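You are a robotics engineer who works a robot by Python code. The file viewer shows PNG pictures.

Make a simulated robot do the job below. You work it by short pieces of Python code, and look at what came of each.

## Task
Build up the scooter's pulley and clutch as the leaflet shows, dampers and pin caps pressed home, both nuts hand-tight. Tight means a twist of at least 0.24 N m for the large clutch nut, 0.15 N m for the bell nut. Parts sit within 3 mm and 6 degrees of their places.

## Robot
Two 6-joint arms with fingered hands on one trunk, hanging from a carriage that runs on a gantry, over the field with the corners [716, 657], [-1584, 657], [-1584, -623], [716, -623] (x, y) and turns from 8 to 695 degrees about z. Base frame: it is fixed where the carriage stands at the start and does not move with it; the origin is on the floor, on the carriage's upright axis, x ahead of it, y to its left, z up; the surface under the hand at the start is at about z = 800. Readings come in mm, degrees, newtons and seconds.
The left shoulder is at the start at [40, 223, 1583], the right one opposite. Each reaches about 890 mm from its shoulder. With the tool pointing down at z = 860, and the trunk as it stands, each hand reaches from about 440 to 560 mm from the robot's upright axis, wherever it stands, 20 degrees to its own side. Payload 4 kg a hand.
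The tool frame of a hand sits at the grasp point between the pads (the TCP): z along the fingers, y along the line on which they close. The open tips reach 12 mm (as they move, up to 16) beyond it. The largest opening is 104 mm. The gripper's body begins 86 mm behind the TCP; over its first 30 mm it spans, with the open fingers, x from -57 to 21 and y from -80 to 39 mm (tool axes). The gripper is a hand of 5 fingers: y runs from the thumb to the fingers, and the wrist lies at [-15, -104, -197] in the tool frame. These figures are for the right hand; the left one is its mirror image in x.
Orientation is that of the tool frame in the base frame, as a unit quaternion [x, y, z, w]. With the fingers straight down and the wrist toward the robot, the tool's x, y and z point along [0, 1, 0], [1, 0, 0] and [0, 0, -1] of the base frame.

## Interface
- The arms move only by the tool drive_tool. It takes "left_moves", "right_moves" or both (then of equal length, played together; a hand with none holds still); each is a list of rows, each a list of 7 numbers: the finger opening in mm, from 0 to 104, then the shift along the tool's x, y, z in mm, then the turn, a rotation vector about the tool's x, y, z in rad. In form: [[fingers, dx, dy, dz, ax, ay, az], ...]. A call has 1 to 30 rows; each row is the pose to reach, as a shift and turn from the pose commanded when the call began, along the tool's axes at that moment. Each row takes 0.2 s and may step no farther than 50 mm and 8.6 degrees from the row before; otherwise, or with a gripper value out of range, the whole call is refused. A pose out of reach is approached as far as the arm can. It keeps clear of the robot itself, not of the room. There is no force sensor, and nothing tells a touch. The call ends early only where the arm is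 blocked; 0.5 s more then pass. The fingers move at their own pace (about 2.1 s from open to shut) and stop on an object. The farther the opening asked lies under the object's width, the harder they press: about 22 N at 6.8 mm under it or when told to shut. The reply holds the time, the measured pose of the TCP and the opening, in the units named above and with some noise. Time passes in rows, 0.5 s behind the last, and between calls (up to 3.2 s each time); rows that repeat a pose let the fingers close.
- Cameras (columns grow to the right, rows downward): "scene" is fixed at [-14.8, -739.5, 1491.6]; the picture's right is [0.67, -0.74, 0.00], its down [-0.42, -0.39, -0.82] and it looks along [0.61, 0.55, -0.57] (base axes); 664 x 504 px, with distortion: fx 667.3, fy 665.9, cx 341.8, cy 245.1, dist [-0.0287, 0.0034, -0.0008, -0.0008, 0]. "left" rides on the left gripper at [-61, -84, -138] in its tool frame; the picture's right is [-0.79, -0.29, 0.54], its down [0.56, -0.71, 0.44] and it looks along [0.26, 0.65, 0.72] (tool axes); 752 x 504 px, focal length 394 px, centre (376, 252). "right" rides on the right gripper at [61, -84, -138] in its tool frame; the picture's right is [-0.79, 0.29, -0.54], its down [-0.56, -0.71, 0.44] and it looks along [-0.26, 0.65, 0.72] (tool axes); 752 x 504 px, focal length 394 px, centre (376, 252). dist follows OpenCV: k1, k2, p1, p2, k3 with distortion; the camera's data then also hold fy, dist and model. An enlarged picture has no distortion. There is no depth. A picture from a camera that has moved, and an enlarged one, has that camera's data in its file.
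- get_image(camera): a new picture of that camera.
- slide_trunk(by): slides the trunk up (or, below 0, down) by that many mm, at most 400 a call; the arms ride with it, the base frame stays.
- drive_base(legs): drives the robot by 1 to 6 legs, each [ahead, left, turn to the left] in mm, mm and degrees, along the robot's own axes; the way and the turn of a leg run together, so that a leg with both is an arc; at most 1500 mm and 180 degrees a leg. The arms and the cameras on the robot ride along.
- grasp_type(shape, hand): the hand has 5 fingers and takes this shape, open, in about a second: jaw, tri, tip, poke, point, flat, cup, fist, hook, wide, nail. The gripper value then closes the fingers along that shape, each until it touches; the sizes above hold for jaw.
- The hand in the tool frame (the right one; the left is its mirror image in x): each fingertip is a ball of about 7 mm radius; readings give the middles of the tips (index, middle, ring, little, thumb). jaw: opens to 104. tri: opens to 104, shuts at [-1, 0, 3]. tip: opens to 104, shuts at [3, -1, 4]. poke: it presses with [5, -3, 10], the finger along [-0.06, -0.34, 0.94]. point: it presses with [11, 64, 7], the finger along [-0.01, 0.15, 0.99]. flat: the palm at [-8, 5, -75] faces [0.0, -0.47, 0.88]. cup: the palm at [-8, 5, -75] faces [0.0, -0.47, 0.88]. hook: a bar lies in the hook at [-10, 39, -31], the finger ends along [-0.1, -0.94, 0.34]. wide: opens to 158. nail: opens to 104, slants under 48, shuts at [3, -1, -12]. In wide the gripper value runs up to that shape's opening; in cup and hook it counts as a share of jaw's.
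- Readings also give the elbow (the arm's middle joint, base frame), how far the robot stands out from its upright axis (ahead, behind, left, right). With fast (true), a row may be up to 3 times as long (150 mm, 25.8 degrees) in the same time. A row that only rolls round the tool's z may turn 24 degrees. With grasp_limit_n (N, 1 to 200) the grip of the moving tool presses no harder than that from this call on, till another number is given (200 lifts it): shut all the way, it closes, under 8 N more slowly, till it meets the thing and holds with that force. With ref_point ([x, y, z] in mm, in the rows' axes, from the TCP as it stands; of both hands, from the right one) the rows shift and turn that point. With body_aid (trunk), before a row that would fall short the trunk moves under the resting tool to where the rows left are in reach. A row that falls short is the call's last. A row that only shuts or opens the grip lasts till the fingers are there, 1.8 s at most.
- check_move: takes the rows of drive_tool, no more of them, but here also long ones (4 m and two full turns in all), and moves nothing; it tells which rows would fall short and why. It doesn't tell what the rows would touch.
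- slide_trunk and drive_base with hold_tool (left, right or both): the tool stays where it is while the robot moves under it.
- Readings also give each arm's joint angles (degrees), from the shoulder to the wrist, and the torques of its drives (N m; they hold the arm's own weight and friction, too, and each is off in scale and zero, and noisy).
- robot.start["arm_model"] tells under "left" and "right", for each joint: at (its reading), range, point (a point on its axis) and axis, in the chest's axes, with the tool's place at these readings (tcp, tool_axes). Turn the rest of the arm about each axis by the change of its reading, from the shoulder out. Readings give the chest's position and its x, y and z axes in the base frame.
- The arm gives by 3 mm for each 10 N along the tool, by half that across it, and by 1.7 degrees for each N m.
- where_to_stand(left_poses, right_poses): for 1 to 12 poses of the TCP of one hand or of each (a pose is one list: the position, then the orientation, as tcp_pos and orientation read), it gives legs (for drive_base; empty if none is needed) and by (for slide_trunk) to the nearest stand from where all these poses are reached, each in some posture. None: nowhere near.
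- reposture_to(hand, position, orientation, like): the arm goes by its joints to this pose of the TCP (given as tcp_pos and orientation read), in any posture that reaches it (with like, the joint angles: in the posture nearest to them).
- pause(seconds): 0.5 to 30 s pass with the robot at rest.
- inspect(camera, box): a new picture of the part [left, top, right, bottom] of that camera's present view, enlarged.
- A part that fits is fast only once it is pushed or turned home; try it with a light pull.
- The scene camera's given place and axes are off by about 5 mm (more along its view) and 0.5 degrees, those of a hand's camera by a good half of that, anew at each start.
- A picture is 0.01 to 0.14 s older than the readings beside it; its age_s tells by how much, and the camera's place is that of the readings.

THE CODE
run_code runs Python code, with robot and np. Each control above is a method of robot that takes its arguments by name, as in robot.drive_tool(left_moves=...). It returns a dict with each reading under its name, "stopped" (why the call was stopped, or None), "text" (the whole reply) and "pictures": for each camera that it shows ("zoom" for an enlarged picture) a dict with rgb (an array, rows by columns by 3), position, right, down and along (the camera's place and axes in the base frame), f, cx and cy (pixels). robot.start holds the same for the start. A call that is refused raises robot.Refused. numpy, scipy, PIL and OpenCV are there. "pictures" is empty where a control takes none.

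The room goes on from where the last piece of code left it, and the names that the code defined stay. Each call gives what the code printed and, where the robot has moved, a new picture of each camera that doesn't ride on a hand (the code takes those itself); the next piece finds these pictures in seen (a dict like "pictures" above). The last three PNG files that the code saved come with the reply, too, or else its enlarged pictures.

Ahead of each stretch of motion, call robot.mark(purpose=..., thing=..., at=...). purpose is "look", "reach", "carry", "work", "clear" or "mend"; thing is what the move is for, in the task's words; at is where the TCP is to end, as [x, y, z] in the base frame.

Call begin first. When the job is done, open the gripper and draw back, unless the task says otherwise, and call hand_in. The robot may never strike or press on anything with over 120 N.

Request:
begin()

```text
The code runs in /workdir/runs/start0.
clock: 0.0
left_tcp_pos: [609.9, 129.1, 980.5]
left_orientation: [0.707, 0.707, 0.001, 0.0]
left_grip_width: 103.7
left_shape: jaw
left_fingertips: [[-10.9, 57.8, 3.2], [10.0, 59.1, 3.7], [30.9, 58.7, 0.1], [54.4, 54.8, -18.5], [-0.6, -58.6, 2.0]]
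left_joint angles: [25.9, -13.7, 0.0, 43.9, -24.0, -34.9, 17.4]
left_joint torques: [12.47, -1.21, 0.16, 5.29, -0.87, 0.55, 0.19]
left_elbow: [210.8, 141.5, 1293.4]
right_tcp_pos: [538.7, -318.1, 1180.1]
right_orientation: [0.707, 0.707, 0.0, 0.0]
right_grip_width: 103.3
right_shape: jaw
right_fingertips: [[11.6, 57.9, 3.5], [-9.8, 59.2, 3.9], [-30.3, 59.8, 0.1], [-54.6, 55.4, -17.8], [-0.7, -58.7, 2.3]]
right_joint angles: [12.7, 9.3, 0.0, 105.2, 8.6, -80.7, 2.5]
right_joint torques: [12.88, 4.09, 2.46, 7.24, -0.77, 0.96, -0.03]
right_elbow: [143.1, -276.3, 1258.2]
trunk travel left (down, up): [-756.0, 44.0]
robot x, y, heading: [3.0, 0.0, -0.1]
stands out: [685.0, 94.0, 290.0, 381.0]
chest position: [-0.1, -0.2, 1583.1]
chest axes: [[1.0, 0.0, 0.0], [0.0, 1.0, 0.0], [0.0, 0.0, 1.0]]
at 0 s; pictures: scene
```

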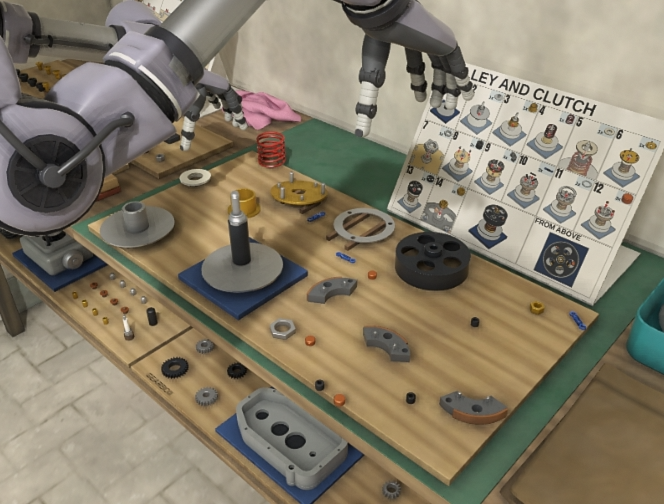

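```python
from PIL import Image
import cv2
print(robot.start.keys())
print(robot.start['arm_model'])
def save(p,name):
    Image.fromarray(np.asarray(p['rgb']).astype(np.uint8)).save(name)
r=robot.inspect(camera='scene',box=[390,55,664,310]); z=r['pictures']['zoom']; save(z,'a.png'); print({k:v for k,v in z.items() if k!='rgb'}, z['rgb'].shape)
r=robot.get_image(camera='right'); save(r['pictures']['right'],'b.png')
r=robot.get_image(camera='left'); save(r['pictures']['left'],'c.png')
print(r['text'])
```

```text
dict_keys(['stopped', 'text', 'clock', 'left_tcp_pos', 'left_orientation', 'left_grip_width', 'left_shape', 'left_fingertips', 'left_joint angles', 'left_joint torques', 'left_elbow', 'right_tcp_pos', 'right_orientation', 'right_grip_width', 'right_shape', 'right_fingertips', 'right_joint angles', 'right_joint torques', 'right_elbow', 'trunk travel left (down, up)', 'robot x, y, heading', 'stands out', 'chest position', 'chest axes', 'pictures', 'arm_model'])
{'left': {'at': [25.95, -13.71, 0.0, 43.9, -23.98, -34.91, 17.36], 'range': [[-66.0, 170.0], [-23.0, 147.0], [0.0, 0.0], [2.0, 144.0], [-164.0, 164.0], [-115.0, 115.0], [-172.0, 172.0]], 'point': [[40.0, 152.4, 0.0], [40.0, 223.0, 0.0], [83.9, 198.5, -90.2], [213.5, 141.4, -287.3], [294.7, 119.5, -347.4], [504.9, 143.4, -404.7], [538.0, 143.4, -448.6]], 'axis': [[0.0, -1.0, 0.0], [0.8992, 0.0, 0.4376], [0.0, 0.0, 0.0], [-0.1037, -0.9715, 0.2132], [-0.9298, 0.1708, 0.326], [-0.2383, -0.9545, -0.1795], [-0.602, 0.0001, 0.7985]], 'slides': [False, False, False, False, False, False, False], 'tcp': [609.4, 128.4, -601.9], 'tool_axes': [[0.0, 1.0, -0.0001], [1.0, 0.0, 0.0002], [0.0002, -0.0001, -1.0]]}, 'right': {'at': [12.75, 9.35, 0.0, 105.15, 8.63, -80.71, 2.47], 'range': [[-66.0, 170.0], [-23.0, 147.0], [0.0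, 0.0], [2.0, 144.0], [-164.0, 164.0], [-115.0, 115.0], [-172.0, 172.0]], 'point': [[40.0, -152.3, 0.0], [40.0, -223.0, 0.0], [62.5, -239.8, -99.3], [144.4, -278.9, -324.5], [245.9, -279.4, -305.0], [433.9, -333.0, -205.8], [467.0, -333.0, -249.7]], 'axis': [[0.0, -1.0, 0.0], [-0.9754, 0.0, -0.2206], [0.0, 0.0, 0.0], [-0.0358, -0.9867, 0.1584], [0.8845, 0.0424, 0.4645], [0.0343, -0.9991, 0.0259], [0.6019, 0.0, -0.7985]], 'slides': [False, False, False, False, False, False, False], 'tcp': [538.3, -318.0, -403.0], 'tool_axes': [[0.0, 1.0, 0.0], [1.0, 0.0, 0.0001], [0.0001, 0.0, -1.0]]}}
{'position': array([ -14.8, -739.5, 1491.6]), 'right': array([ 0.6727, -0.7399,  0.    ]), 'down': array([-0.4243, -0.3858, -0.8192]), 'along': array([ 0.6062,  0.5511, -0.5735]), 'f': 1305.7, 'cx': -20.0, 'cy': 375.7, 'age_s': 0.033} (504, 664, 3)
taken
at 0 s; pictures: a.png, b.png, c.png
```

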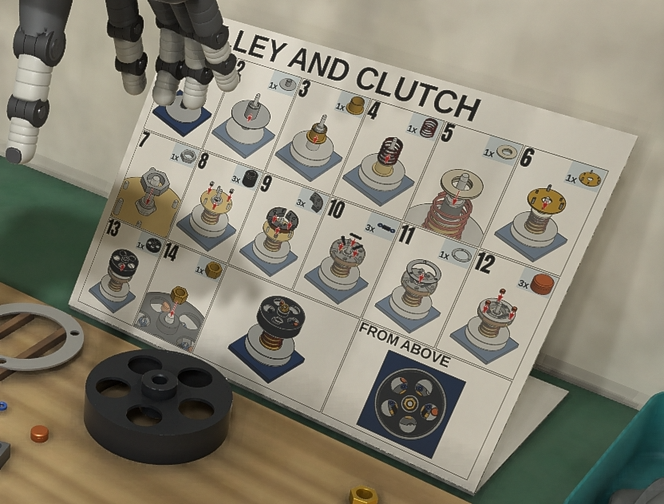

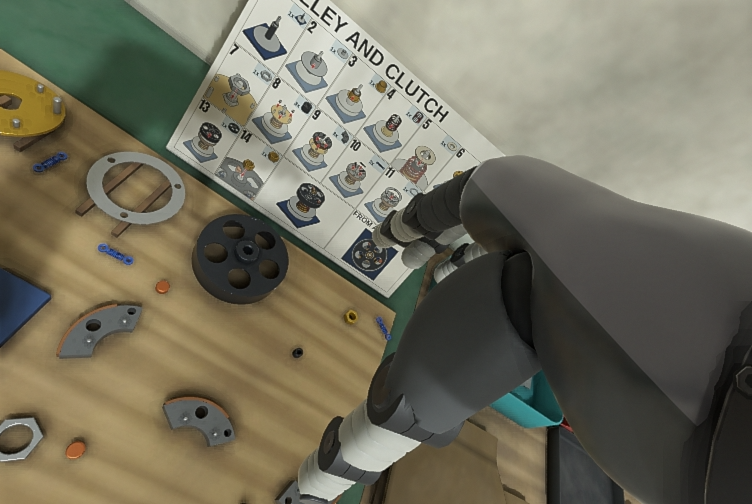

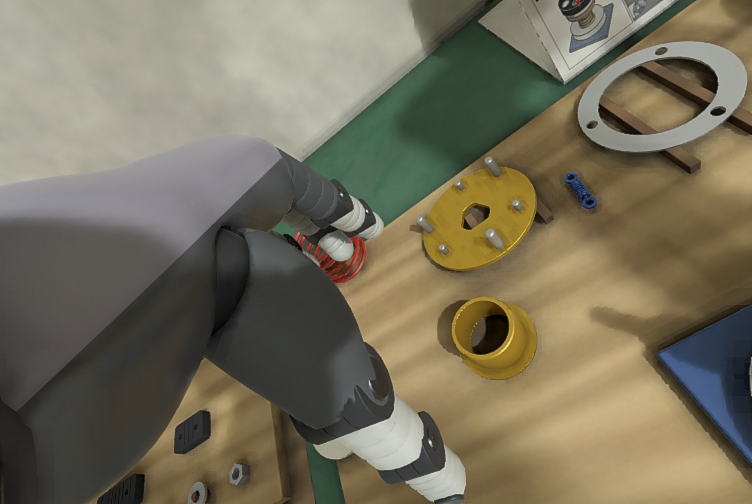

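```python
def zoom(cam,box,name=None):
    r=robot.inspect(camera=cam,box=[float(b) for b in box]); z=r['pictures']['zoom']
    if name: save(z,name)
    return z
zoom('right',[220,0,370,100],'a.png')
zoom('right',[320,60,470,190],'b.png')
zoom('right',[170,60,320,200],'c.png')
```

```text
at 0 s; pictures: a.png, b.png, c.png
```

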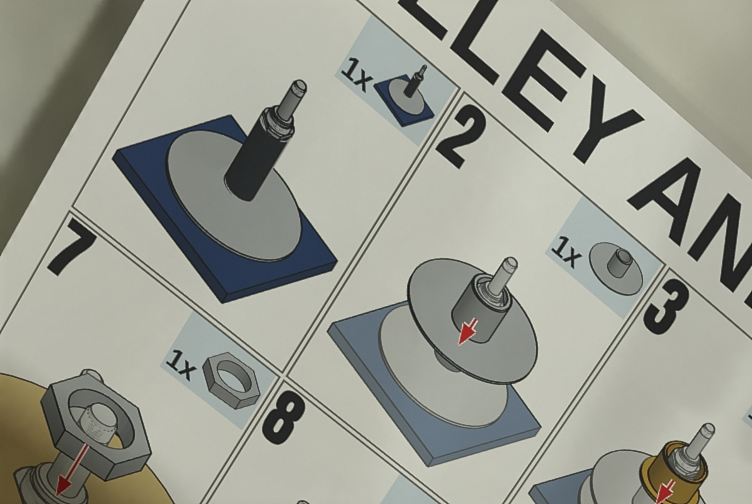

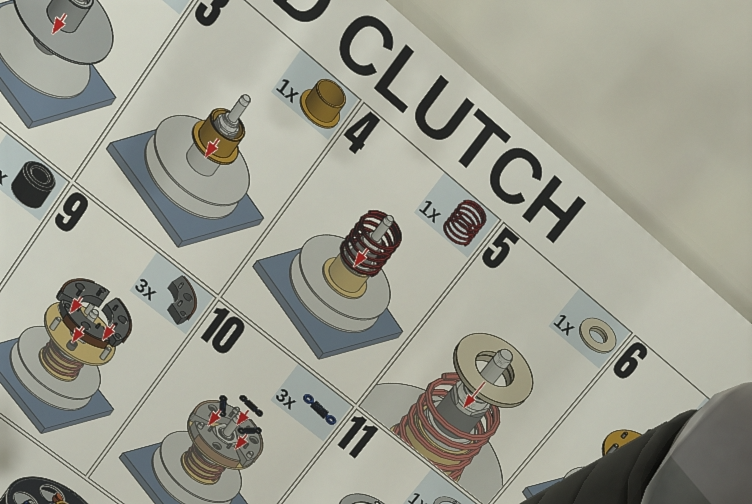

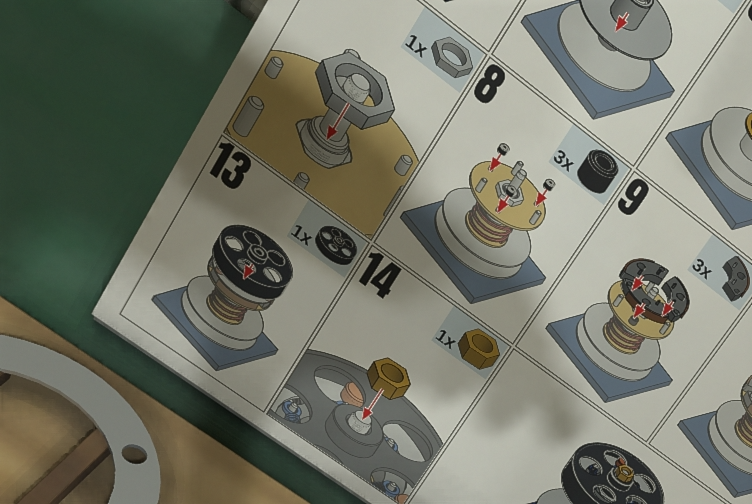

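```python
zoom('scene',[550,105,660,190],'a.png')
zoom('scene',[440,125,550,208],'b.png')
zoom('scene',[520,165,630,248],'c.png')
```

```text
at 0 s; pictures: a.png, b.png, c.png
```

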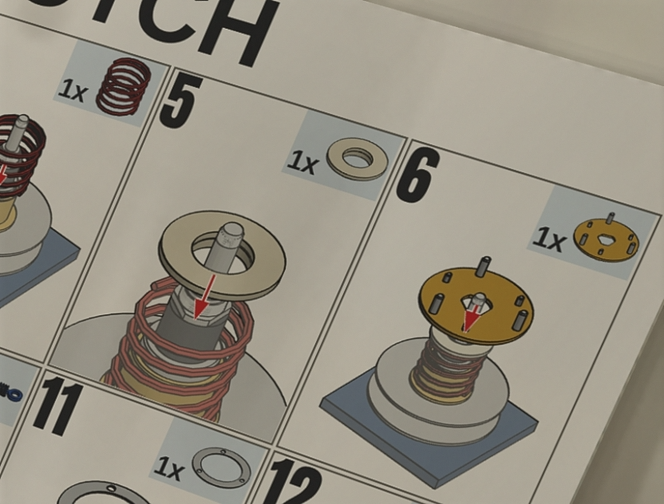

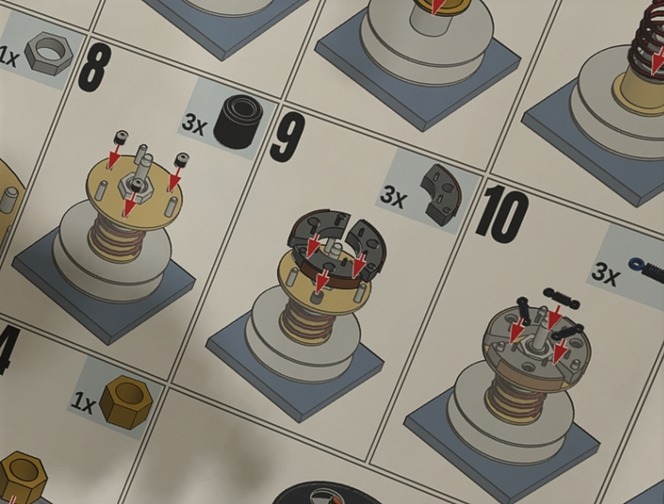

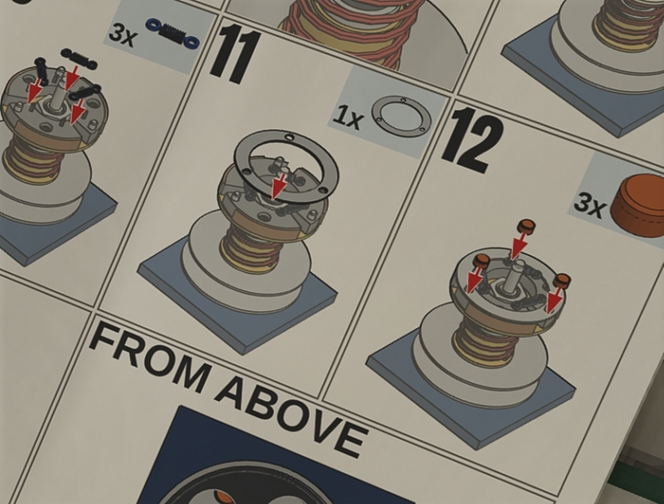

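```python
zoom('right',[280,115,405,199],'a.png')
zoom('scene',[510,215,620,298],'b.png')
zoom('right',[260,160,385,244],'c.png')
```

```text
at 0 s; pictures: a.png, b.png, c.png
```

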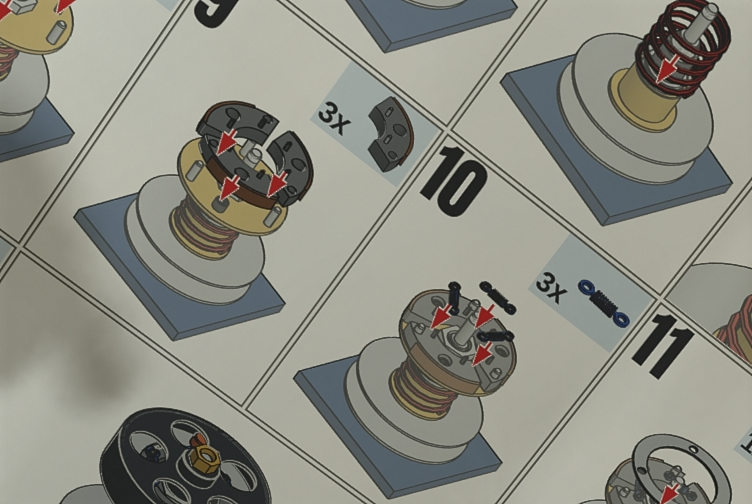

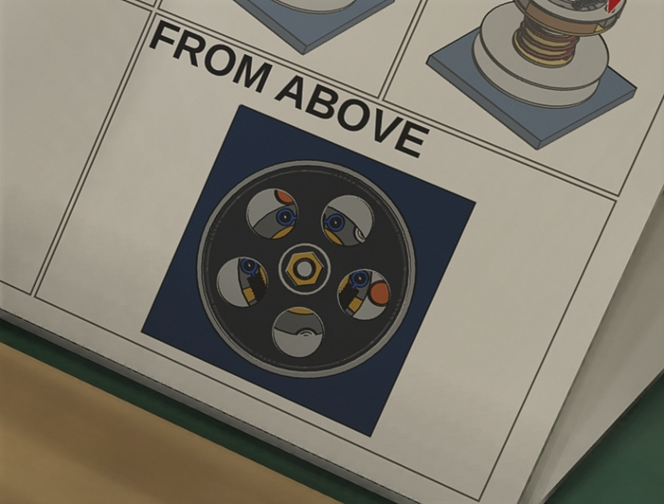

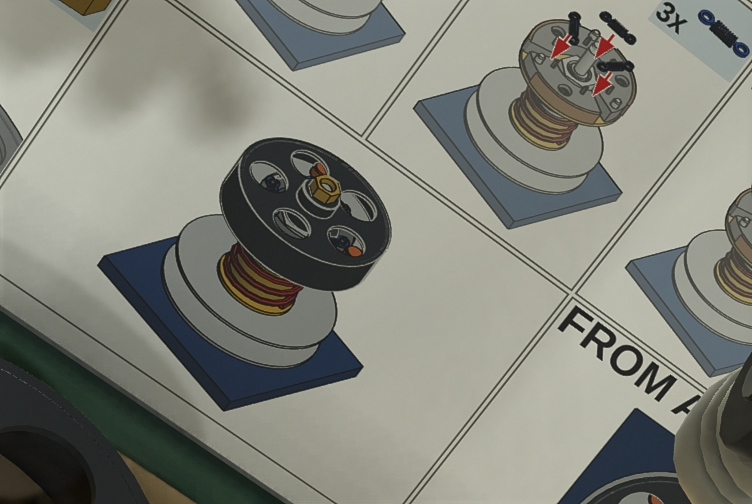

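```python
zoom('scene',[90,120,310,290],'a.png')
zoom('scene',[170,175,320,315],'b.png')
zoom('scene',[255,165,405,279],'c.png')
```

```text
at 0 s; pictures: a.png, b.png, c.png
```

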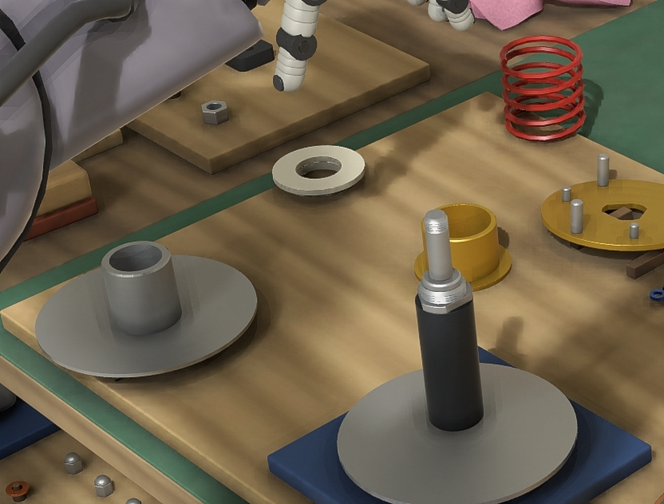

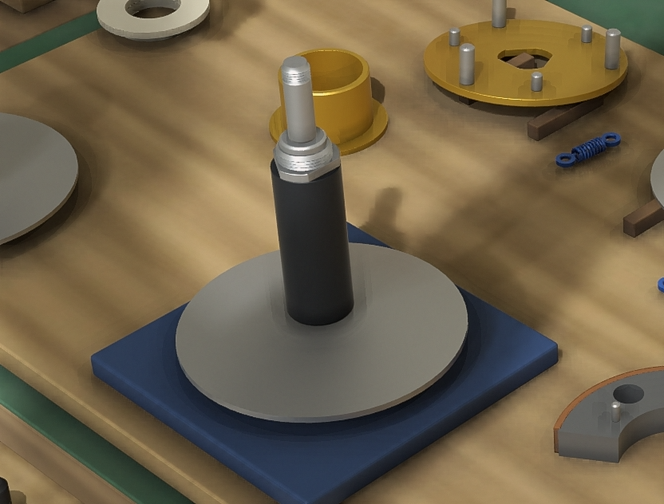

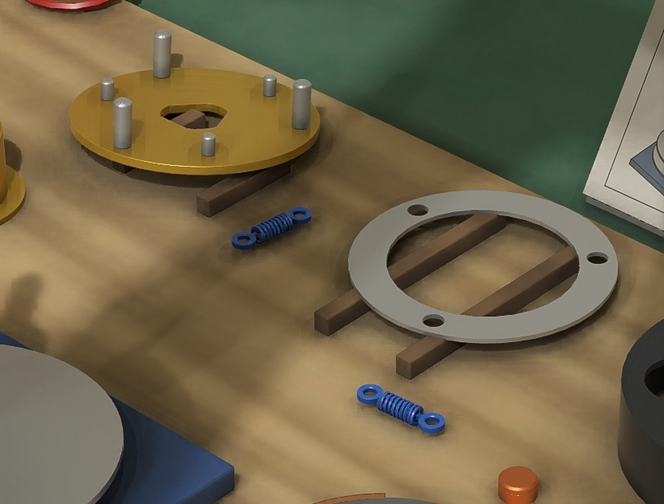

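```python
zoom('scene',[260,260,430,420],'a.png')
zoom('scene',[380,330,530,444],'b.png')
zoom('scene',[385,215,605,345],'c.png')
```

```text
at 0 s; pictures: a.png, b.png, c.png
```

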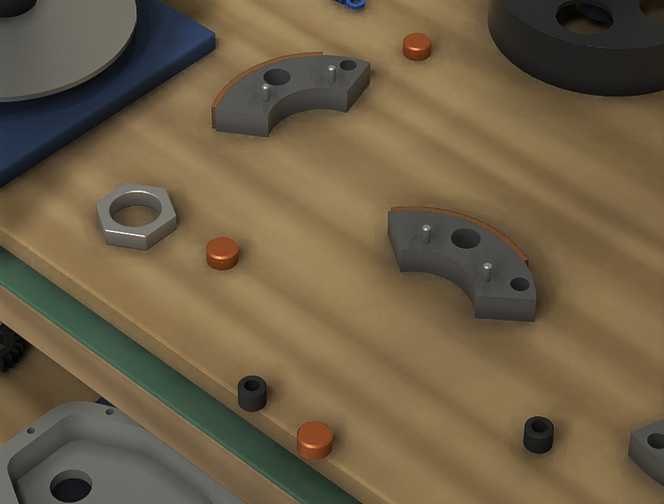

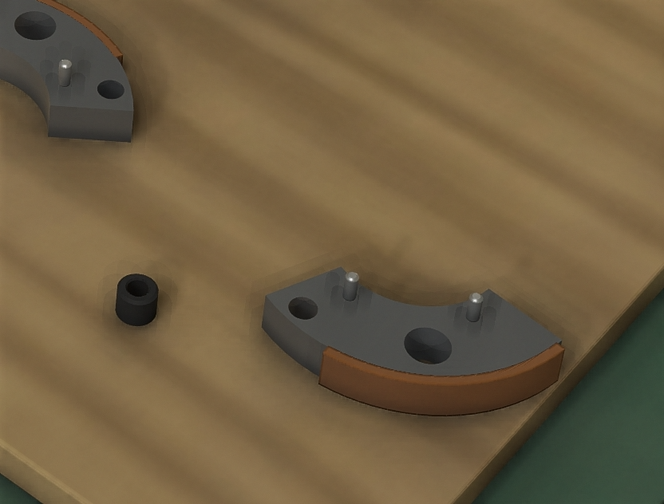

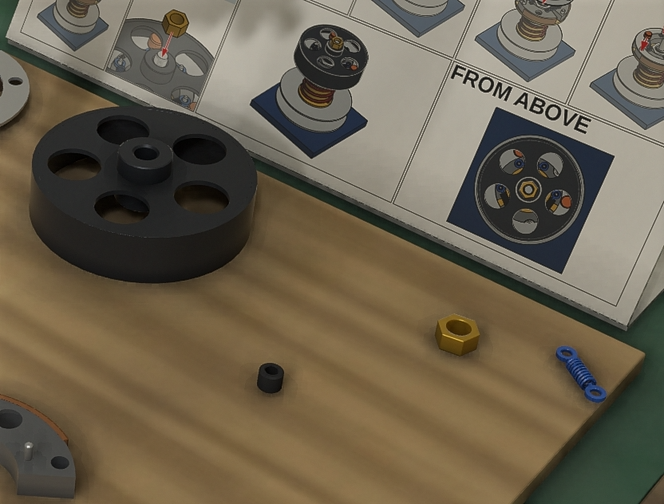

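```python
zoom('left',[415,150,555,275],'a.png')
zoom('scene',[200,180,280,240],'b.png')
zoom('left',[430,280,560,390],'c.png')
```

```text
at 0 s; pictures: a.png, b.png, c.png
```

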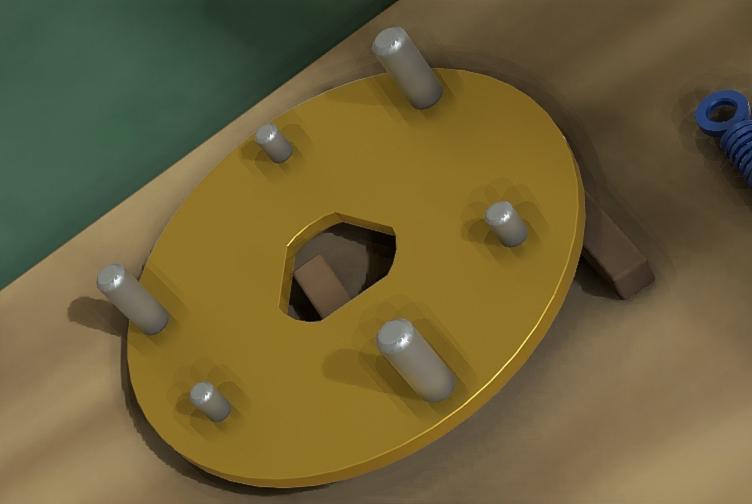

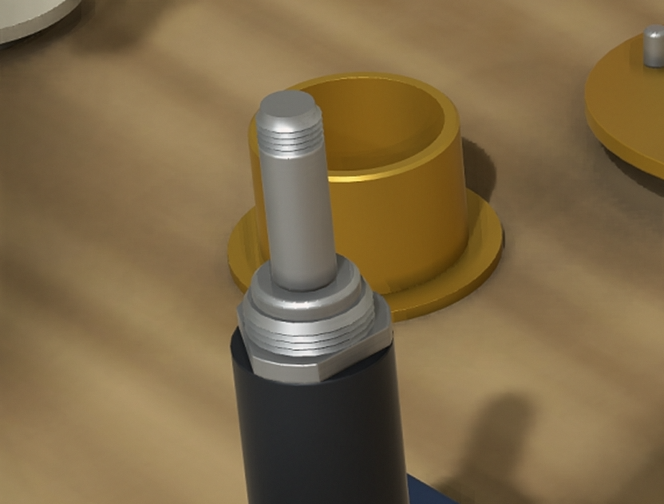

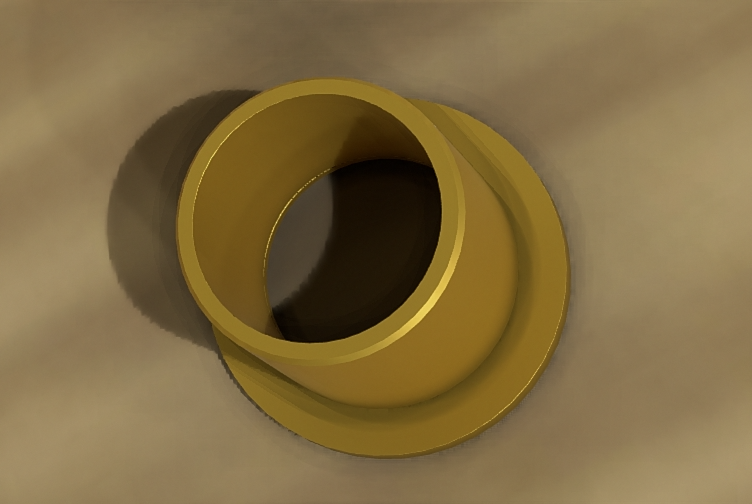

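```python
from scipy.spatial.transform import Rotation as Rot
from scipy.optimize import least_squares
from PIL import ImageDraw
np.set_printoptions(precision=2,suppress=True,linewidth=150)
def camR(c):
    R=np.array([c['right'],c['down'],c['along']],float).T
    u,s,vt=np.linalg.svd(R); return u@vt
def proj(c,P):
    q=(np.asarray(P,float)-c['position'])@camR(c)
    return np.stack([c['cx']+c['f']*q[...,0]/q[...,2],c['cy']+c['f']*q[...,1]/q[...,2]],-1)
def ray(c,uv):
    uv=np.asarray(uv,float)
    d=np.stack([(uv[...,0]-c['cx'])/c['f'],(uv[...,1]-c['cy'])/c['f'],np.ones(uv.shape[:-1])],-1)@camR(c).T
    return d/np.linalg.norm(d,axis=-1,keepdims=True)
def onz(c,uv,z):
    d=ray(c,uv); t=(z-c['position'][2])/d[...,2]
    return c['position']+d*t[...,None]
def tri(obs):
    A=np.zeros((3,3));b=np.zeros(3)
    for c,uv in obs:
        d=ray(c,uv);M=np.eye(3)-np.outer(d,d);A+=M;b+=M@c['position']
    P=np.linalg.solve(A,b)
    return P,[float(np.linalg.norm(np.cross(P-c['position'],ray(c,uv)))) for c,uv in obs]
zs=zoom('scene',[325,195,405,255],'a.png')
zr=zoom('right',[75,140,200,240],'b.png')
zl=zoom('left',[560,30,752,180],'c.png')
for c in (zs,zr,zl): print({k:v for k,v in c.items() if k!='rgb'})
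for i in range(3):
    r=robot.get_image(camera='right'); print({k:v for k,v in r['pictures']['right'].items() if k!='rgb'}, r.keys())
```

```text
{'position': array([ -14.8, -739.5, 1491.6]), 'right': array([ 0.67, -0.74,  0.  ]), 'down': array([-0.42, -0.39, -0.82]), 'along': array([ 0.61,  0.55, -0.57]), 'f': 5533.9, 'cx': 139.2, 'cy': 419.3, 'age_s': 0.033}
{'position': array([ 454. , -257.7, 1318.6]), 'right': array([ 0.29, -0.79,  0.54]), 'down': array([-0.71, -0.56, -0.44]), 'along': array([ 0.65, -0.26, -0.72]), 'f': 1985.7, 'cx': 1578.0, 'cy': 564.5, 'age_s': 0.045}
{'position': array([ 525.6,   66.8, 1119. ]), 'right': array([-0.29, -0.79, -0.54]), 'down': array([-0.71,  0.56, -0.44]), 'along': array([ 0.65,  0.26, -0.72]), 'f': 1323.8, 'cx': -511.4, 'cy': 745.9, 'age_s': 0.034}
{'position': array([ 454. , -257.7, 1318.6]), 'right': array([ 0.29, -0.79,  0.54]), 'down': array([-0.71, -0.56, -0.44]), 'along': array([ 0.65, -0.26, -0.72]), 'f': 394.0, 'cx': 376.0, 'cy': 252.0, 'age_s': 0.045} dict_keys(['stopped', 'text', 'taken', 'pictures'])
{'position': array([ 454. , -257.7, 1318.6]), 'right': array([ 0.29, -0.79,  0.54]), 'down': array([-0.71, -0.56, -0.44]), 'along': array([ 0.65, -0.26, -0.72]), 'f': 394.0, 'cx': 376.0, 'cy': 252.0, 'age_s': 0.045} dict_keys(['stopped', 'text', 'taken', 'pictures'])
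{'position': array([ 454. , -257.7, 1318.6]), 'right': array([ 0.29, -0.79,  0.54]), 'down': array([-0.71, -0.56, -0.44]), 'along': array([ 0.65, -0.26, -0.72]), 'f': 394.0, 'cx': 376.0, 'cy': 252.0, 'age_s': 0.045} dict_keys(['stopped', 'text', 'taken', 'pictures'])
at 0 s; pictures: a.png, b.png, c.png
```

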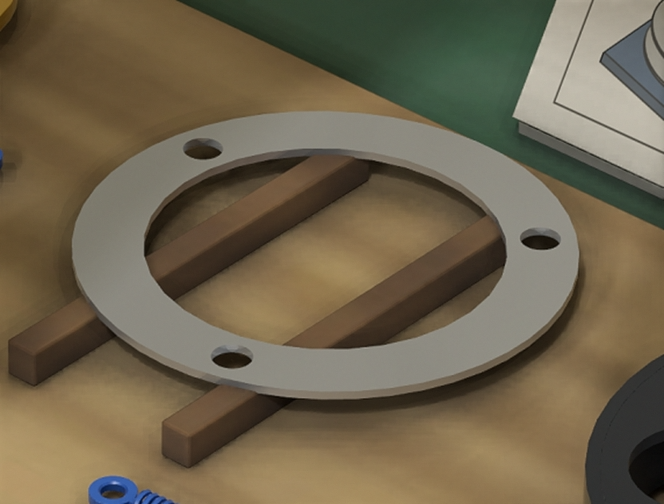

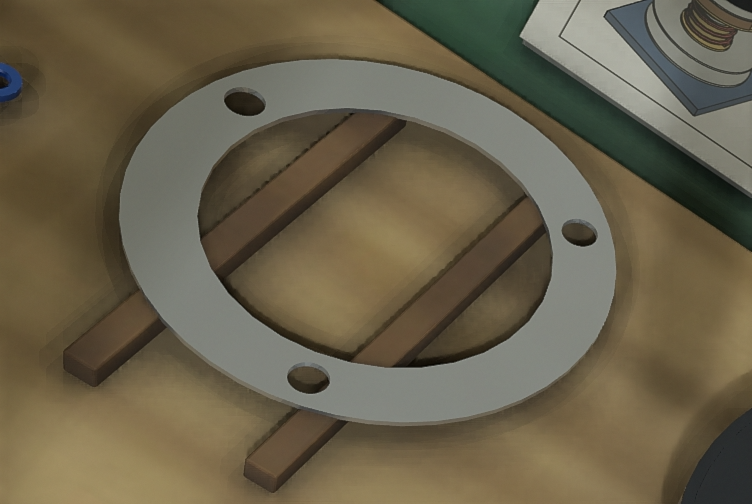

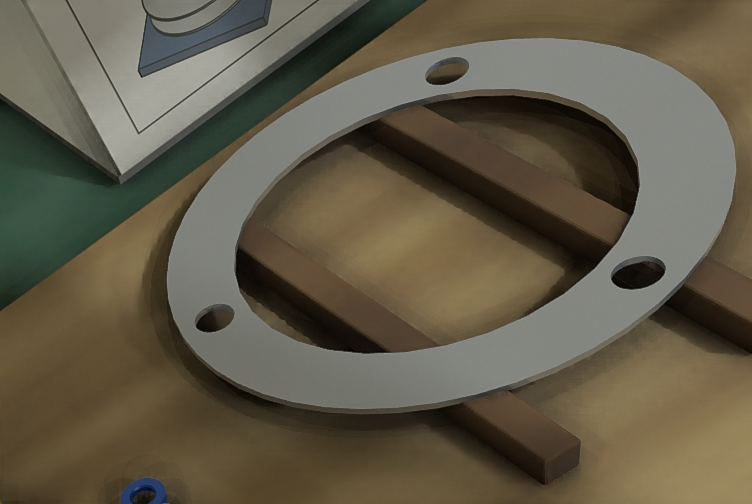

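```python
L={}
L['ringA']=[(zs,(202.5,149)),(zr,(245,101.5)),(zl,(215,317.5))]
L['ringB']=[(zs,(540.5,239)),(zr,(579.5,232)),(zl,(447,71))]
L['ringC']=[(zs,(232,356.5)),(zr,(308.5,378)),(zl,(638.5,272.5))]
L['stick']=[(zs,(34,386)),(zr,(96,387)),(zl,(546,484))]
for k,v in L.items():
    print(k,tri(v),tri(v[1:]),tri(v[:2]))
zs2=zoom('scene',[262,165,342,225],'a.png')
zr2=zoom('right',[0,60,125,180],'b.png')
zl2=zoom('left',[415,140,615,275],'c.png')
```

```text
ringA (array([762.24, -52.82, 833.27]), [4.653207098137867, 4.9951255645380925, 3.122829690434094]) (array([767.44, -53.81, 823.16]), [0.5428064642891841, 0.5428064642889654]) (array([749.12, -64.64, 850.07]), [0.8076658774142982, 0.8076658774140743])
ringB (array([ 785.3 , -129.81,  832.41]), [4.3817672721387595, 4.346430078545132, 2.9329812713285817]) (array([ 789.43, -131.77,  824.2 ]), [0.6874821442447877, 0.687482144244705]) (array([ 773.71, -137.85,  846.63]), [0.2907844158796503, 0.29078441587945164])
ringC (array([ 706.98, -110.53,  832.69]), [4.1171532714235255, 4.642441936212959, 2.9078841624636005]) (array([ 710.5 , -112.58,  823.74]), [0.36795293600887924, 0.36795293600876383]) (array([ 697.68, -118.8 ,  846.34]), [0.8493999594861595, 0.8493999594862011])
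stick (array([684.91, -74.26, 817.85]), [5.558541398474718, 6.597510382941358, 4.074533561308047]) (array([689.74, -76.24, 803.94]), [0.28886151671226973, 0.28886151671250115]) (array([673.15, -86.74, 836.62]), [1.7061833057637865, 1.7061833057638545])
at 0 s; pictures: a.png, b.png, c.png
```

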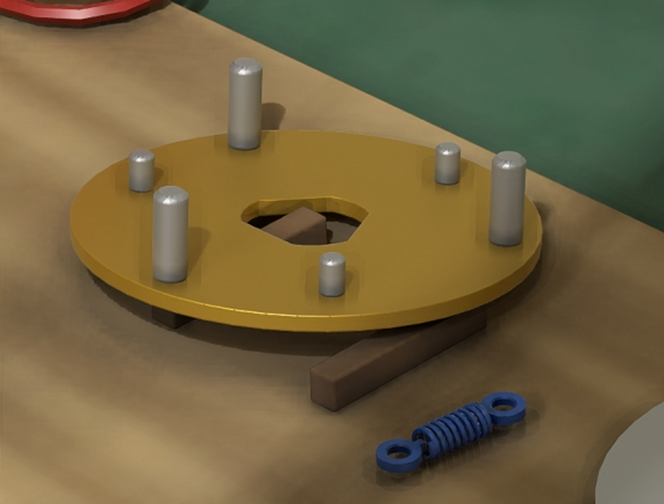

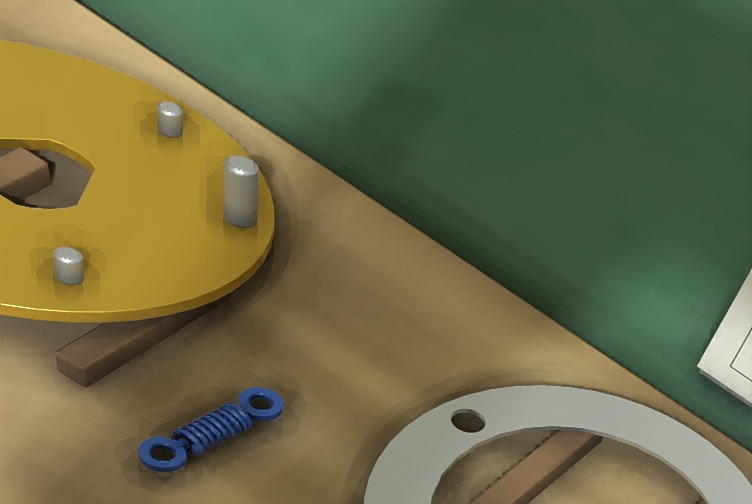

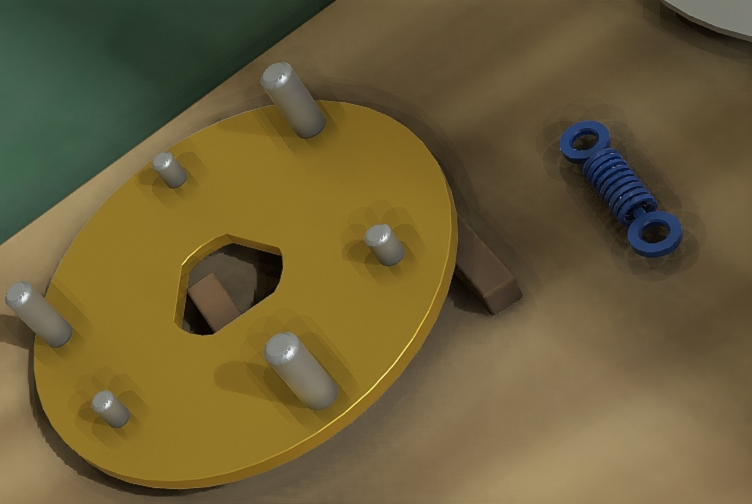

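```python
L['plT1']=[(zs2,(508,157)),(zr2,(240.5,163)),(zl2,(277,74))]
L['plS1']=[(zs2,(448,147)),(zr2,(169.5,108)),(zl2,(163,161))]
L['plS2']=[(zs2,(332,257)),(zr2,(68,255)),(zl2,(378,235))]
L['plT2']=[(zs2,(170,192)),(zl2,(283,347))]
L['plT3']=[(zs2,(245,63)),(zl2,(19,293))]
L['plS3']=[(zs2,(141,154)),(zl2,(105,401))]
L['sp1a']=[(zs2,(399,451)),(zr2,(162,452)),(zl2,(654,230))]
L['sp1b']=[(zs2,(505,403)),(zr2,(261,402)),(zl2,(583,139))]
L['stick2']=[(zs2,(333,411)),(zr2,(86,388)),(zl2,(500,315))]
zs3=zoom('scene',[280,240,390,350],'a.png')
zr3=zoom('right',[0,230,190,470],'b.png')
zs4=zoom('scene',[350,310,520,430],'c.png')
```

```text
at 0 s; pictures: a.png, b.png, c.png
```

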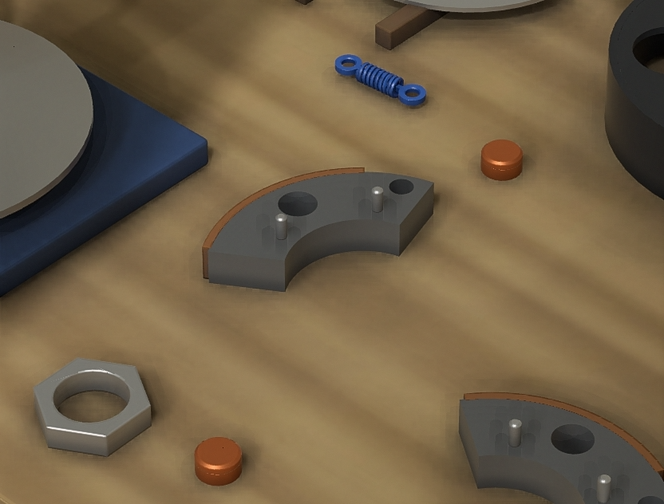

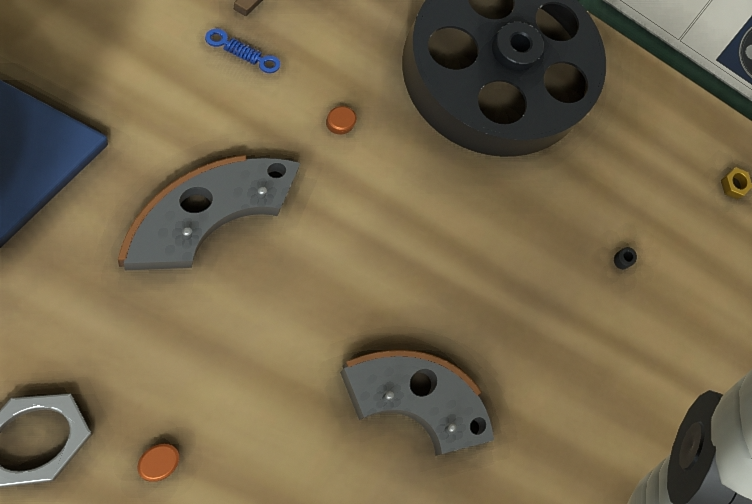

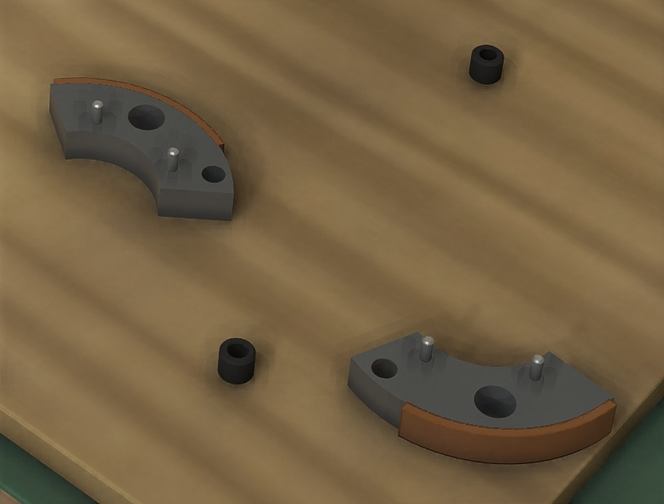

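```python
zr4=zoom('right',[150,380,330,504],'a.png')
zs5=zoom('scene',[465,280,605,386],'b.png')
zr5=zoom('right',[280,285,405,369],'c.png')
```

```text
at 0 s; pictures: a.png, b.png, c.png
```

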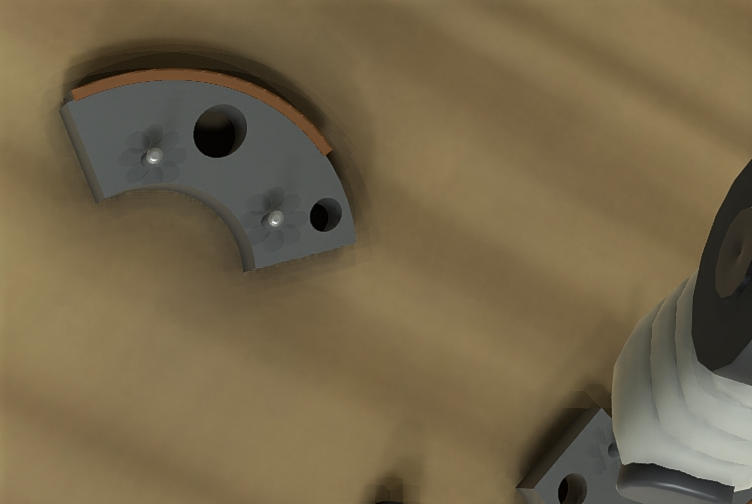

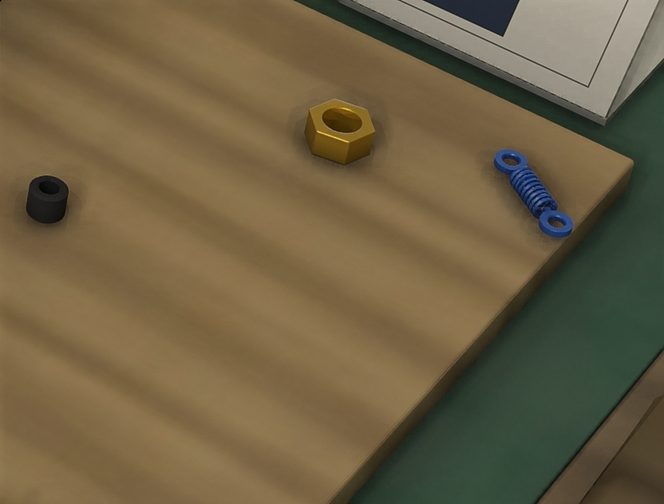

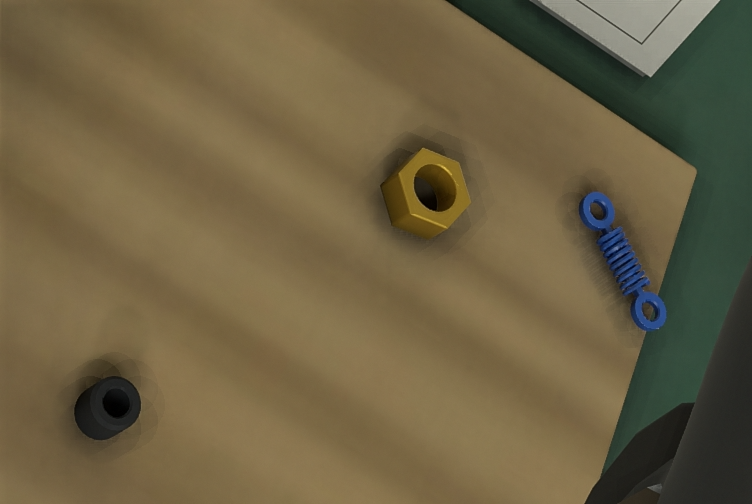

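```python
for c in (zs,zs2,zs3,zs4,zs5): c['name']='scene'
for c in (zr,zr2,zr3,zr4,zr5): c['name']='right'
for c in (zl,zl2): c['name']='left'
def zoom(cam,box,name=None):
    r=robot.inspect(camera=cam,box=[float(b) for b in box]); z=r['pictures']['zoom']; z['name']=cam
    if name: save(z,name)
    return z
L['sp2a']=[(zs3,(348.5,63)),(zr3,(216,37))]
L['sp2b']=[(zs3,(412,93)),(zr3,(269.5,63.5))]
L['cap1']=[(zs3,(501.5,151)),(zr3,(341.5,118))]
L['cap2']=[(zs3,(218,452)),(zr3,(158.5,463))]
L['sh1big']=[(zs3,(297.5,203.5)),(zr3,(196,200))]
L['sh1piv']=[(zs3,(401.5,186.5)),(zr3,(276.5,170.5))]
L['sh2big']=[(zs4,(146.5,117.5)),(zr4,(220,131))]
L['sh2piv']=[(zs4,(213.5,174)),(zr4,(325.5,215))]
L['nutL']=[(zs3,(92,395)),(zr3,(26,439))]
L['nutS']=[(zs5,(342,119)),(zr5,(435,188))]
L['sp3a']=[(zs5,(511,159)),(zr5,(598,209))]
L['sp3b']=[(zs5,(556,221)),(zr5,(650,311))]
L['dm1']=[(zs5,(48.5,187)),(zr5,(116.5,402))]
L['corner']=[(zs5,(633,160)),(zr5,(697,170))]
LEVEL=[['ringA','ringB','ringC'],['sp1a','sp1b','sp2a','sp2b','sp3a','sp3b'],['cap1','cap2'],['sh1big','sh1piv','sh2big','sh2piv'],['plT1','plT2','plT3'],['plS1','plS2','plS3'],['stick','stick2','corner']]
CAL={k:np.zeros(6) for k in ('scene','left','right')}
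def fix(c,cal=None):
    p=(CAL if cal is None else cal)[c['name']]
    R=camR(c); R2=R@Rot.from_rotvec(np.radians(p[3:])).as_matrix()
    d=dict(c); d['position']=c['position']+R@p[:3]; d['right'],d['down'],d['along']=R2.T
    return d
def bundle(L,LEVEL,verbose=True):
    keys=list(L); P0=np.array([tri([(fix(c),uv) for c,uv in L[k]])[0] for k in keys])
    names=['scene','left','right']
    def res(x):
        cal={n:x[6*i:6*i+6] for i,n in enumerate(names)}; P=x[18:].reshape(-1,3); out=[]
        cache={}
        for k,p in zip(keys,P):
            for c,uv in L[k]:
                if id(c) not in cache: cache[id(c)]=fix(c,cal)
                cc=cache[id(c)]
                dist=np.linalg.norm(p-cc['position'])
                out+=list((proj(cc,p)-uv)*dist/cc['f']/0.3)
        for g in LEVEL:
            z=np.array([P[keys.index(k),2] for k in g]); out+=list((z-z.mean())/0.2)
        out+=list(cal['scene']/[4,4,7,.4,.4,.4])+list(cal['left']/[2,2,3,.25,.25,.25])+list(cal['right']/[2,2,3,.25,.25,.25])
        return np.array(out)
    s=least_squares(res,np.r_[np.concatenate([CAL[n] for n in names]),P0.ravel()],loss='soft_l1')
    for i,n in enumerate(names): CAL[n]=s.x[6*i:6*i+6]
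    PT=dict(zip(keys,s.x[18:].reshape(-1,3)))
    if verbose:
        print(CAL,s.cost)
        for k in keys: print(k,PT[k],np.round(tri([(fix(c),uv) for c,uv in L[k]])[1],2))
    return PT
PT=bundle(L,LEVEL)
```

```text
{'scene': array([ 0.82,  2.06, 23.18, -0.15, -0.13, -0.26]), 'left': array([ 0.9 , -0.86, -0.97,  0.18,  0.59,  0.16]), 'right': array([-0.86, -0.7 , -2.65,  0.04, -0.29, -0.12])} 135.57137519890375
ringA [756.39 -54.27 834.9 ] [0.26 0.22 0.12]
ringB [ 778.37 -130.49  834.93] [0.27 0.34 0.15]
ringC [ 701.78 -111.41  834.7 ] [0.14 0.02 0.12]
stick [680.86 -75.26 819.19] [1.49 1.68 1.03]
plT1 [774.03  27.94 855.32] [0.12 0.57 0.49]
plS1 [784.61  57.75 844.37] [0.18 0.62 0.51]
plS2 [724.59  34.09 847.26] [0.03 0.04 0.06]
plT2 [707.96  63.12 855.57] [0.05 0.05]
plT3 [765.03 104.83 855.12] [0.16 0.16]
plS3 [730.14 101.73 845.79] [0.05 0.05]
sp1a [699.26 -10.95 829.21] [0.15 0.23 0.34]
sp1b [728.32 -14.53 829.22] [0.12 0.22 0.13]
stick2 [709.64  19.87 819.21] [1.45 1.4  1.03]
sp2a [ 656.07 -120.34  829.07] [0.05 0.05]
sp2b [ 658.3  -149.38  829.06] [0.07 0.07]
cap1 [ 651.21 -197.17  831.51] [0.05 0.05]
cap2 [ 477.18 -231.47  831.51] [0.04 0.04]
sh1big [ 576.67 -170.66  837.43] [0.06 0.06]
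sh1piv [ 607.31 -190.03  837.41] [0.03 0.03]
sh2big [ 550.33 -311.56  837.36] [0.06 0.06]
sh2piv [ 543.84 -347.13  837.38] [0.05 0.05]
nutL [ 466.86 -184.08  832.7 ] [0.8 0.8]
nutS [ 756.11 -431.25  833.8 ] [0.14 0.14]
sp3a [ 780.64 -477.57  829.02] [0.12 0.12]
sp3b [ 763.05 -501.22  829.04] [0.17 0.17]
dm1 [ 665.68 -381.01  834.11] [0.13 0.13]
corner [ 815.01 -504.54  819.45] [0.11 0.11]
at 0 s; pictures: none, as the robot has not moved
```

```python
L['stick'][2]=(zl,(580,464)); L['stick2'][2]=(zl2,(522,297))
L.pop('nutL')
LEVEL=[['ringA','ringB','ringC'],['sp1a','sp1b','sp2a','sp2b','sp3a','sp3b'],['cap1','cap2'],['sh1big','sh1piv','sh2big','sh2piv'],['plT1','plT2','plT3'],['stick','stick2']]
PT=bundle(L,LEVEL)
```

```text
{'scene': array([ 0.86,  5.44, 10.04, -0.19,  0.02, -0.22]), 'left': array([ 0.63, -0.1 , -0.1 ,  0.01, -0.01,  0.28]), 'right': array([ 0.06, -1.1 , -3.46, -0.04, -0.09, -0.07])} 46.249211133769926
ringA [763.64 -52.5  826.48] [0.22 0.08 0.14]
ringB [ 786.05 -130.11  826.48] [0.18 0.16 0.07]
ringC [ 707.55 -110.78  826.38] [0.05 0.04 0.02]
stick [682.32 -77.79 816.04] [0.11 0.22 0.16]
plT1 [782.04  31.47 847.14] [0.07 0.26 0.19]
plS1 [795.79  64.48 831.09] [0.07 0.14 0.11]
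plS2 [730.18  36.5  840.95] [0.14 0.14 0.09]
plT2 [714.38  67.4  847.39] [0.06 0.06]
plT3 [773.43 110.75 846.95] [0.06 0.06]
plS3 [737.98 107.56 836.68] [0.06 0.06]
sp1a [705.12  -8.51 821.06] [0.05 0.2  0.2 ]
sp1b [734.86 -12.06 821.02] [0.19 0.3  0.14]
stick2 [712.2   18.96 816.05] [0.16 0.25 0.12]
sp2a [ 660.84 -119.84  820.98] [0.08 0.08]
sp2b [ 663.05 -149.41  820.97] [0.04 0.04]
cap1 [ 655.7  -198.08  823.52] [0.09 0.09]
cap2 [ 478.25 -232.54  823.51] [0.02 0.02]
sh1big [ 579.76 -170.89  829.61] [0.02 0.02]
sh1piv [ 610.94 -190.7   829.59] [0.01 0.01]
sh2big [ 552.59 -314.36  829.56] [0. 0.]
sh2piv [ 545.89 -350.59  829.58] [0.01 0.01]
nutS [ 761.98 -436.96  826.26] [0.09 0.09]
sp3a [ 787.17 -484.25  821.01] [0.03 0.03]
sp3b [ 769.18 -508.31  821.04] [0.09 0.09]
dm1 [ 669.97 -385.5   826.43] [0.13 0.13]
corner [ 819.74 -511.53  815.82] [0.01 0.01]
at 0 s; pictures: none, as the robot has not moved
```

```python
LEVEL=[['ringA','ringB','ringC'],['sp1a','sp1b','sp2a','sp2b','sp3a','sp3b'],['cap1','cap2'],['sh1big','sh1piv','sh2big','sh2piv'],['stick','stick2','corner']]
PT=bundle(L,LEVEL)
for g in (['plT1','plT2','plT3'],['plS1','plS2','plS3'],['ringA','ringB','ringC']):
    P=np.array([PT[k] for k in g]); n=np.cross(P[1]-P[0],P[2]-P[0]); n/=np.linalg.norm(n)*np.sign(n[2]); print(P.mean(0),n,np.degrees(np.arccos(n[2])),np.linalg.norm(P-P.mean(0),axis=1))
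```

```text
{'scene': array([ 0.61,  5.11,  5.2 , -0.28,  0.07, -0.18]), 'left': array([ 0.56, -0.03,  0.48, -0.1 , -0.11,  0.31]), 'right': array([ 0.21, -1.03, -3.9 , -0.07, -0.03, -0.06])} 9.907006217263952
ringA [765.51 -52.07 823.78] [0.23 0.08 0.16]
ringB [ 788.09 -130.09  823.75] [0.18 0.14 0.06]
ringC [ 709.04 -110.67  823.73] [0.06 0.03 0.04]
stick [683.62 -77.51 813.4 ] [0.12 0.23 0.15]
plT1 [784.14  32.43 844.45] [0.1  0.25 0.16]
plS1 [798.09  65.7  828.17] [0.07 0.12 0.07]
plS2 [731.85  37.42 838.39] [0.13 0.13 0.08]
plT2 [711.4   67.95 852.18] [0.06 0.06]
plT3 [778.33 113.34 840.8 ] [0.04 0.04]
plS3 [739.88 109.05 833.87] [0.08 0.08]
sp1a [706.56  -7.86 818.46] [0.06 0.18 0.2 ]
sp1b [736.49 -11.43 818.4 ] [0.18 0.29 0.14]
stick2 [713.73  19.78 813.36] [0.16 0.25 0.11]
sp2a [ 661.99 -119.73  818.39] [0.07 0.07]
sp2b [ 664.21 -149.48  818.38] [0.05 0.05]
cap1 [ 656.69 -198.47  821.14] [0.09 0.09]
cap2 [ 478.24 -232.9   821.16] [0.02 0.02]
sh1big [ 580.34 -171.04  827.29] [0.03 0.03]
sh1piv [ 611.68 -190.99  827.27] [0.01 0.01]
sh2big [ 552.94 -315.27  827.25] [0.01 0.01]
sh2piv [ 546.18 -351.7   827.28] [0.02 0.02]
nutS [ 763.6  -438.88  823.77] [0.1 0.1]
sp3a [ 788.96 -486.51  818.43] [0.03 0.03]
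sp3b [ 770.85 -510.71  818.46] [0.1 0.1]
dm1 [ 670.99 -386.98  824.02] [0.11 0.11]
corner [ 821.62 -514.    813.35] [0.02 0.02]
[757.96  71.24 845.81] [0.13 0.05 0.99] 8.180847235497996 [46.84 47.11 47.04]
[756.61  70.72 833.48] [0.13 0.05 0.99] 8.08758068187411 [42.13 41.79 41.82]
[754.21 -97.61 823.75] [-0. -0.  1.] 0.035663456360137756 [46.92 46.93 47.03]
at 0 s; pictures: none, as the robot has not moved
```

```python
from scipy.ndimage import map_coordinates, gaussian_filter
CUR={}
def full(cam):
    p=robot.get_image(camera=cam)['pictures'][cam]; p['name']=cam; CUR[cam]=p; return p
def zoomat(cam,P,half,name=None):
    c=fix(full(cam)); P=np.asarray(P,float); uv=proj(c,P)
    if cam=='scene':
        x=(uv[0]-c['cx'])/c['f'];y=(uv[1]-c['cy'])/c['f'];k=1-0.0287*(x*x+y*y); uv=np.array([c['cx']+c['f']*x*k,c['cy']+c['f']*y*k])
    depth=(P-c['position'])@c['along']; h=half*c['f']/depth
    H,W=c['rgb'].shape[:2]; w=h*W/H
    u=np.clip(uv[0],min(w,W/2),max(W-w,W/2)); v=np.clip(uv[1],min(h,H/2),max(H-h,H/2))
    z=zoom(cam,[max(0,u-w),max(0,v-h),min(W,u+w),min(H,v+h)],name)
    return z
def circ(C,r,n=(0,0,1),a0=0,a1=360,N=72):
    n=np.asarray(n,float); n=n/np.linalg.norm(n); ex=np.array([1.,0,0]); ex=ex-n*(ex@n); ex/=np.linalg.norm(ex); ey=np.cross(n,ex)
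    a=np.radians(np.linspace(a0,a1,N)); return np.asarray(C,float)+r*(np.cos(a)[:,None]*ex+np.sin(a)[:,None]*ey)
def overlay(c,curves,name,pts=(),scale=1):
    cc=fix(c); im=Image.fromarray(c['rgb'].astype(np.uint8))
    if scale!=1: im=im.resize((int(im.width*scale),int(im.height*scale)),Image.BICUBIC)
    d=ImageDraw.Draw(im)
    for P in curves:
        for u,v in proj(cc,P)*scale: d.ellipse([u-.8,v-.8,u+.8,v+.8],fill=(0,255,0))
    for P in pts:
        u,v=proj(cc,P)*scale; d.line([u-5,v,u+5,v],fill=(255,0,255)); d.line([u,v-5,u,v+5],fill=(255,0,255))
    im.save(name)
def fitc(P):
    A=np.c_[2*P[:,0],2*P[:,1],np.ones(len(P))]; s=np.linalg.lstsq(A,(P[:,:2]**2).sum(1),rcond=None)[0]
    return s[:2],np.sqrt(s[2]+s[0]**2+s[1]**2)
za=zoomat('scene',[545,0,880],80,'a.png')
zb=zoomat('scene',[470,170,830],60,'b.png')
zc=zoomat('scene',[680,200,830],75,'c.png')
sc=fix(full('scene'))
for uv in [(239,260),(137,228),(195,178),(271,160),(244,208)]: print(uv,onz(sc,uv,815.5),onz(sc,uv,835))
```

```text
(239, 260) [538.38  -5.86 815.5 ] [522.29 -27.24 835.  ]
(137, 228) [477.59 203.03 815.5 ] [463.28 175.57 835.  ]
(195, 178) [660.3  272.59 815.5 ] [640.66 243.1  835.  ]
(271, 160) [816.65 216.41 815.5 ] [792.46 188.56 835.  ]
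(244, 208) [652.27 113.06 815.5 ] [632.87  88.22 835.  ]
at 0 s; pictures: a.png, b.png, c.png
```

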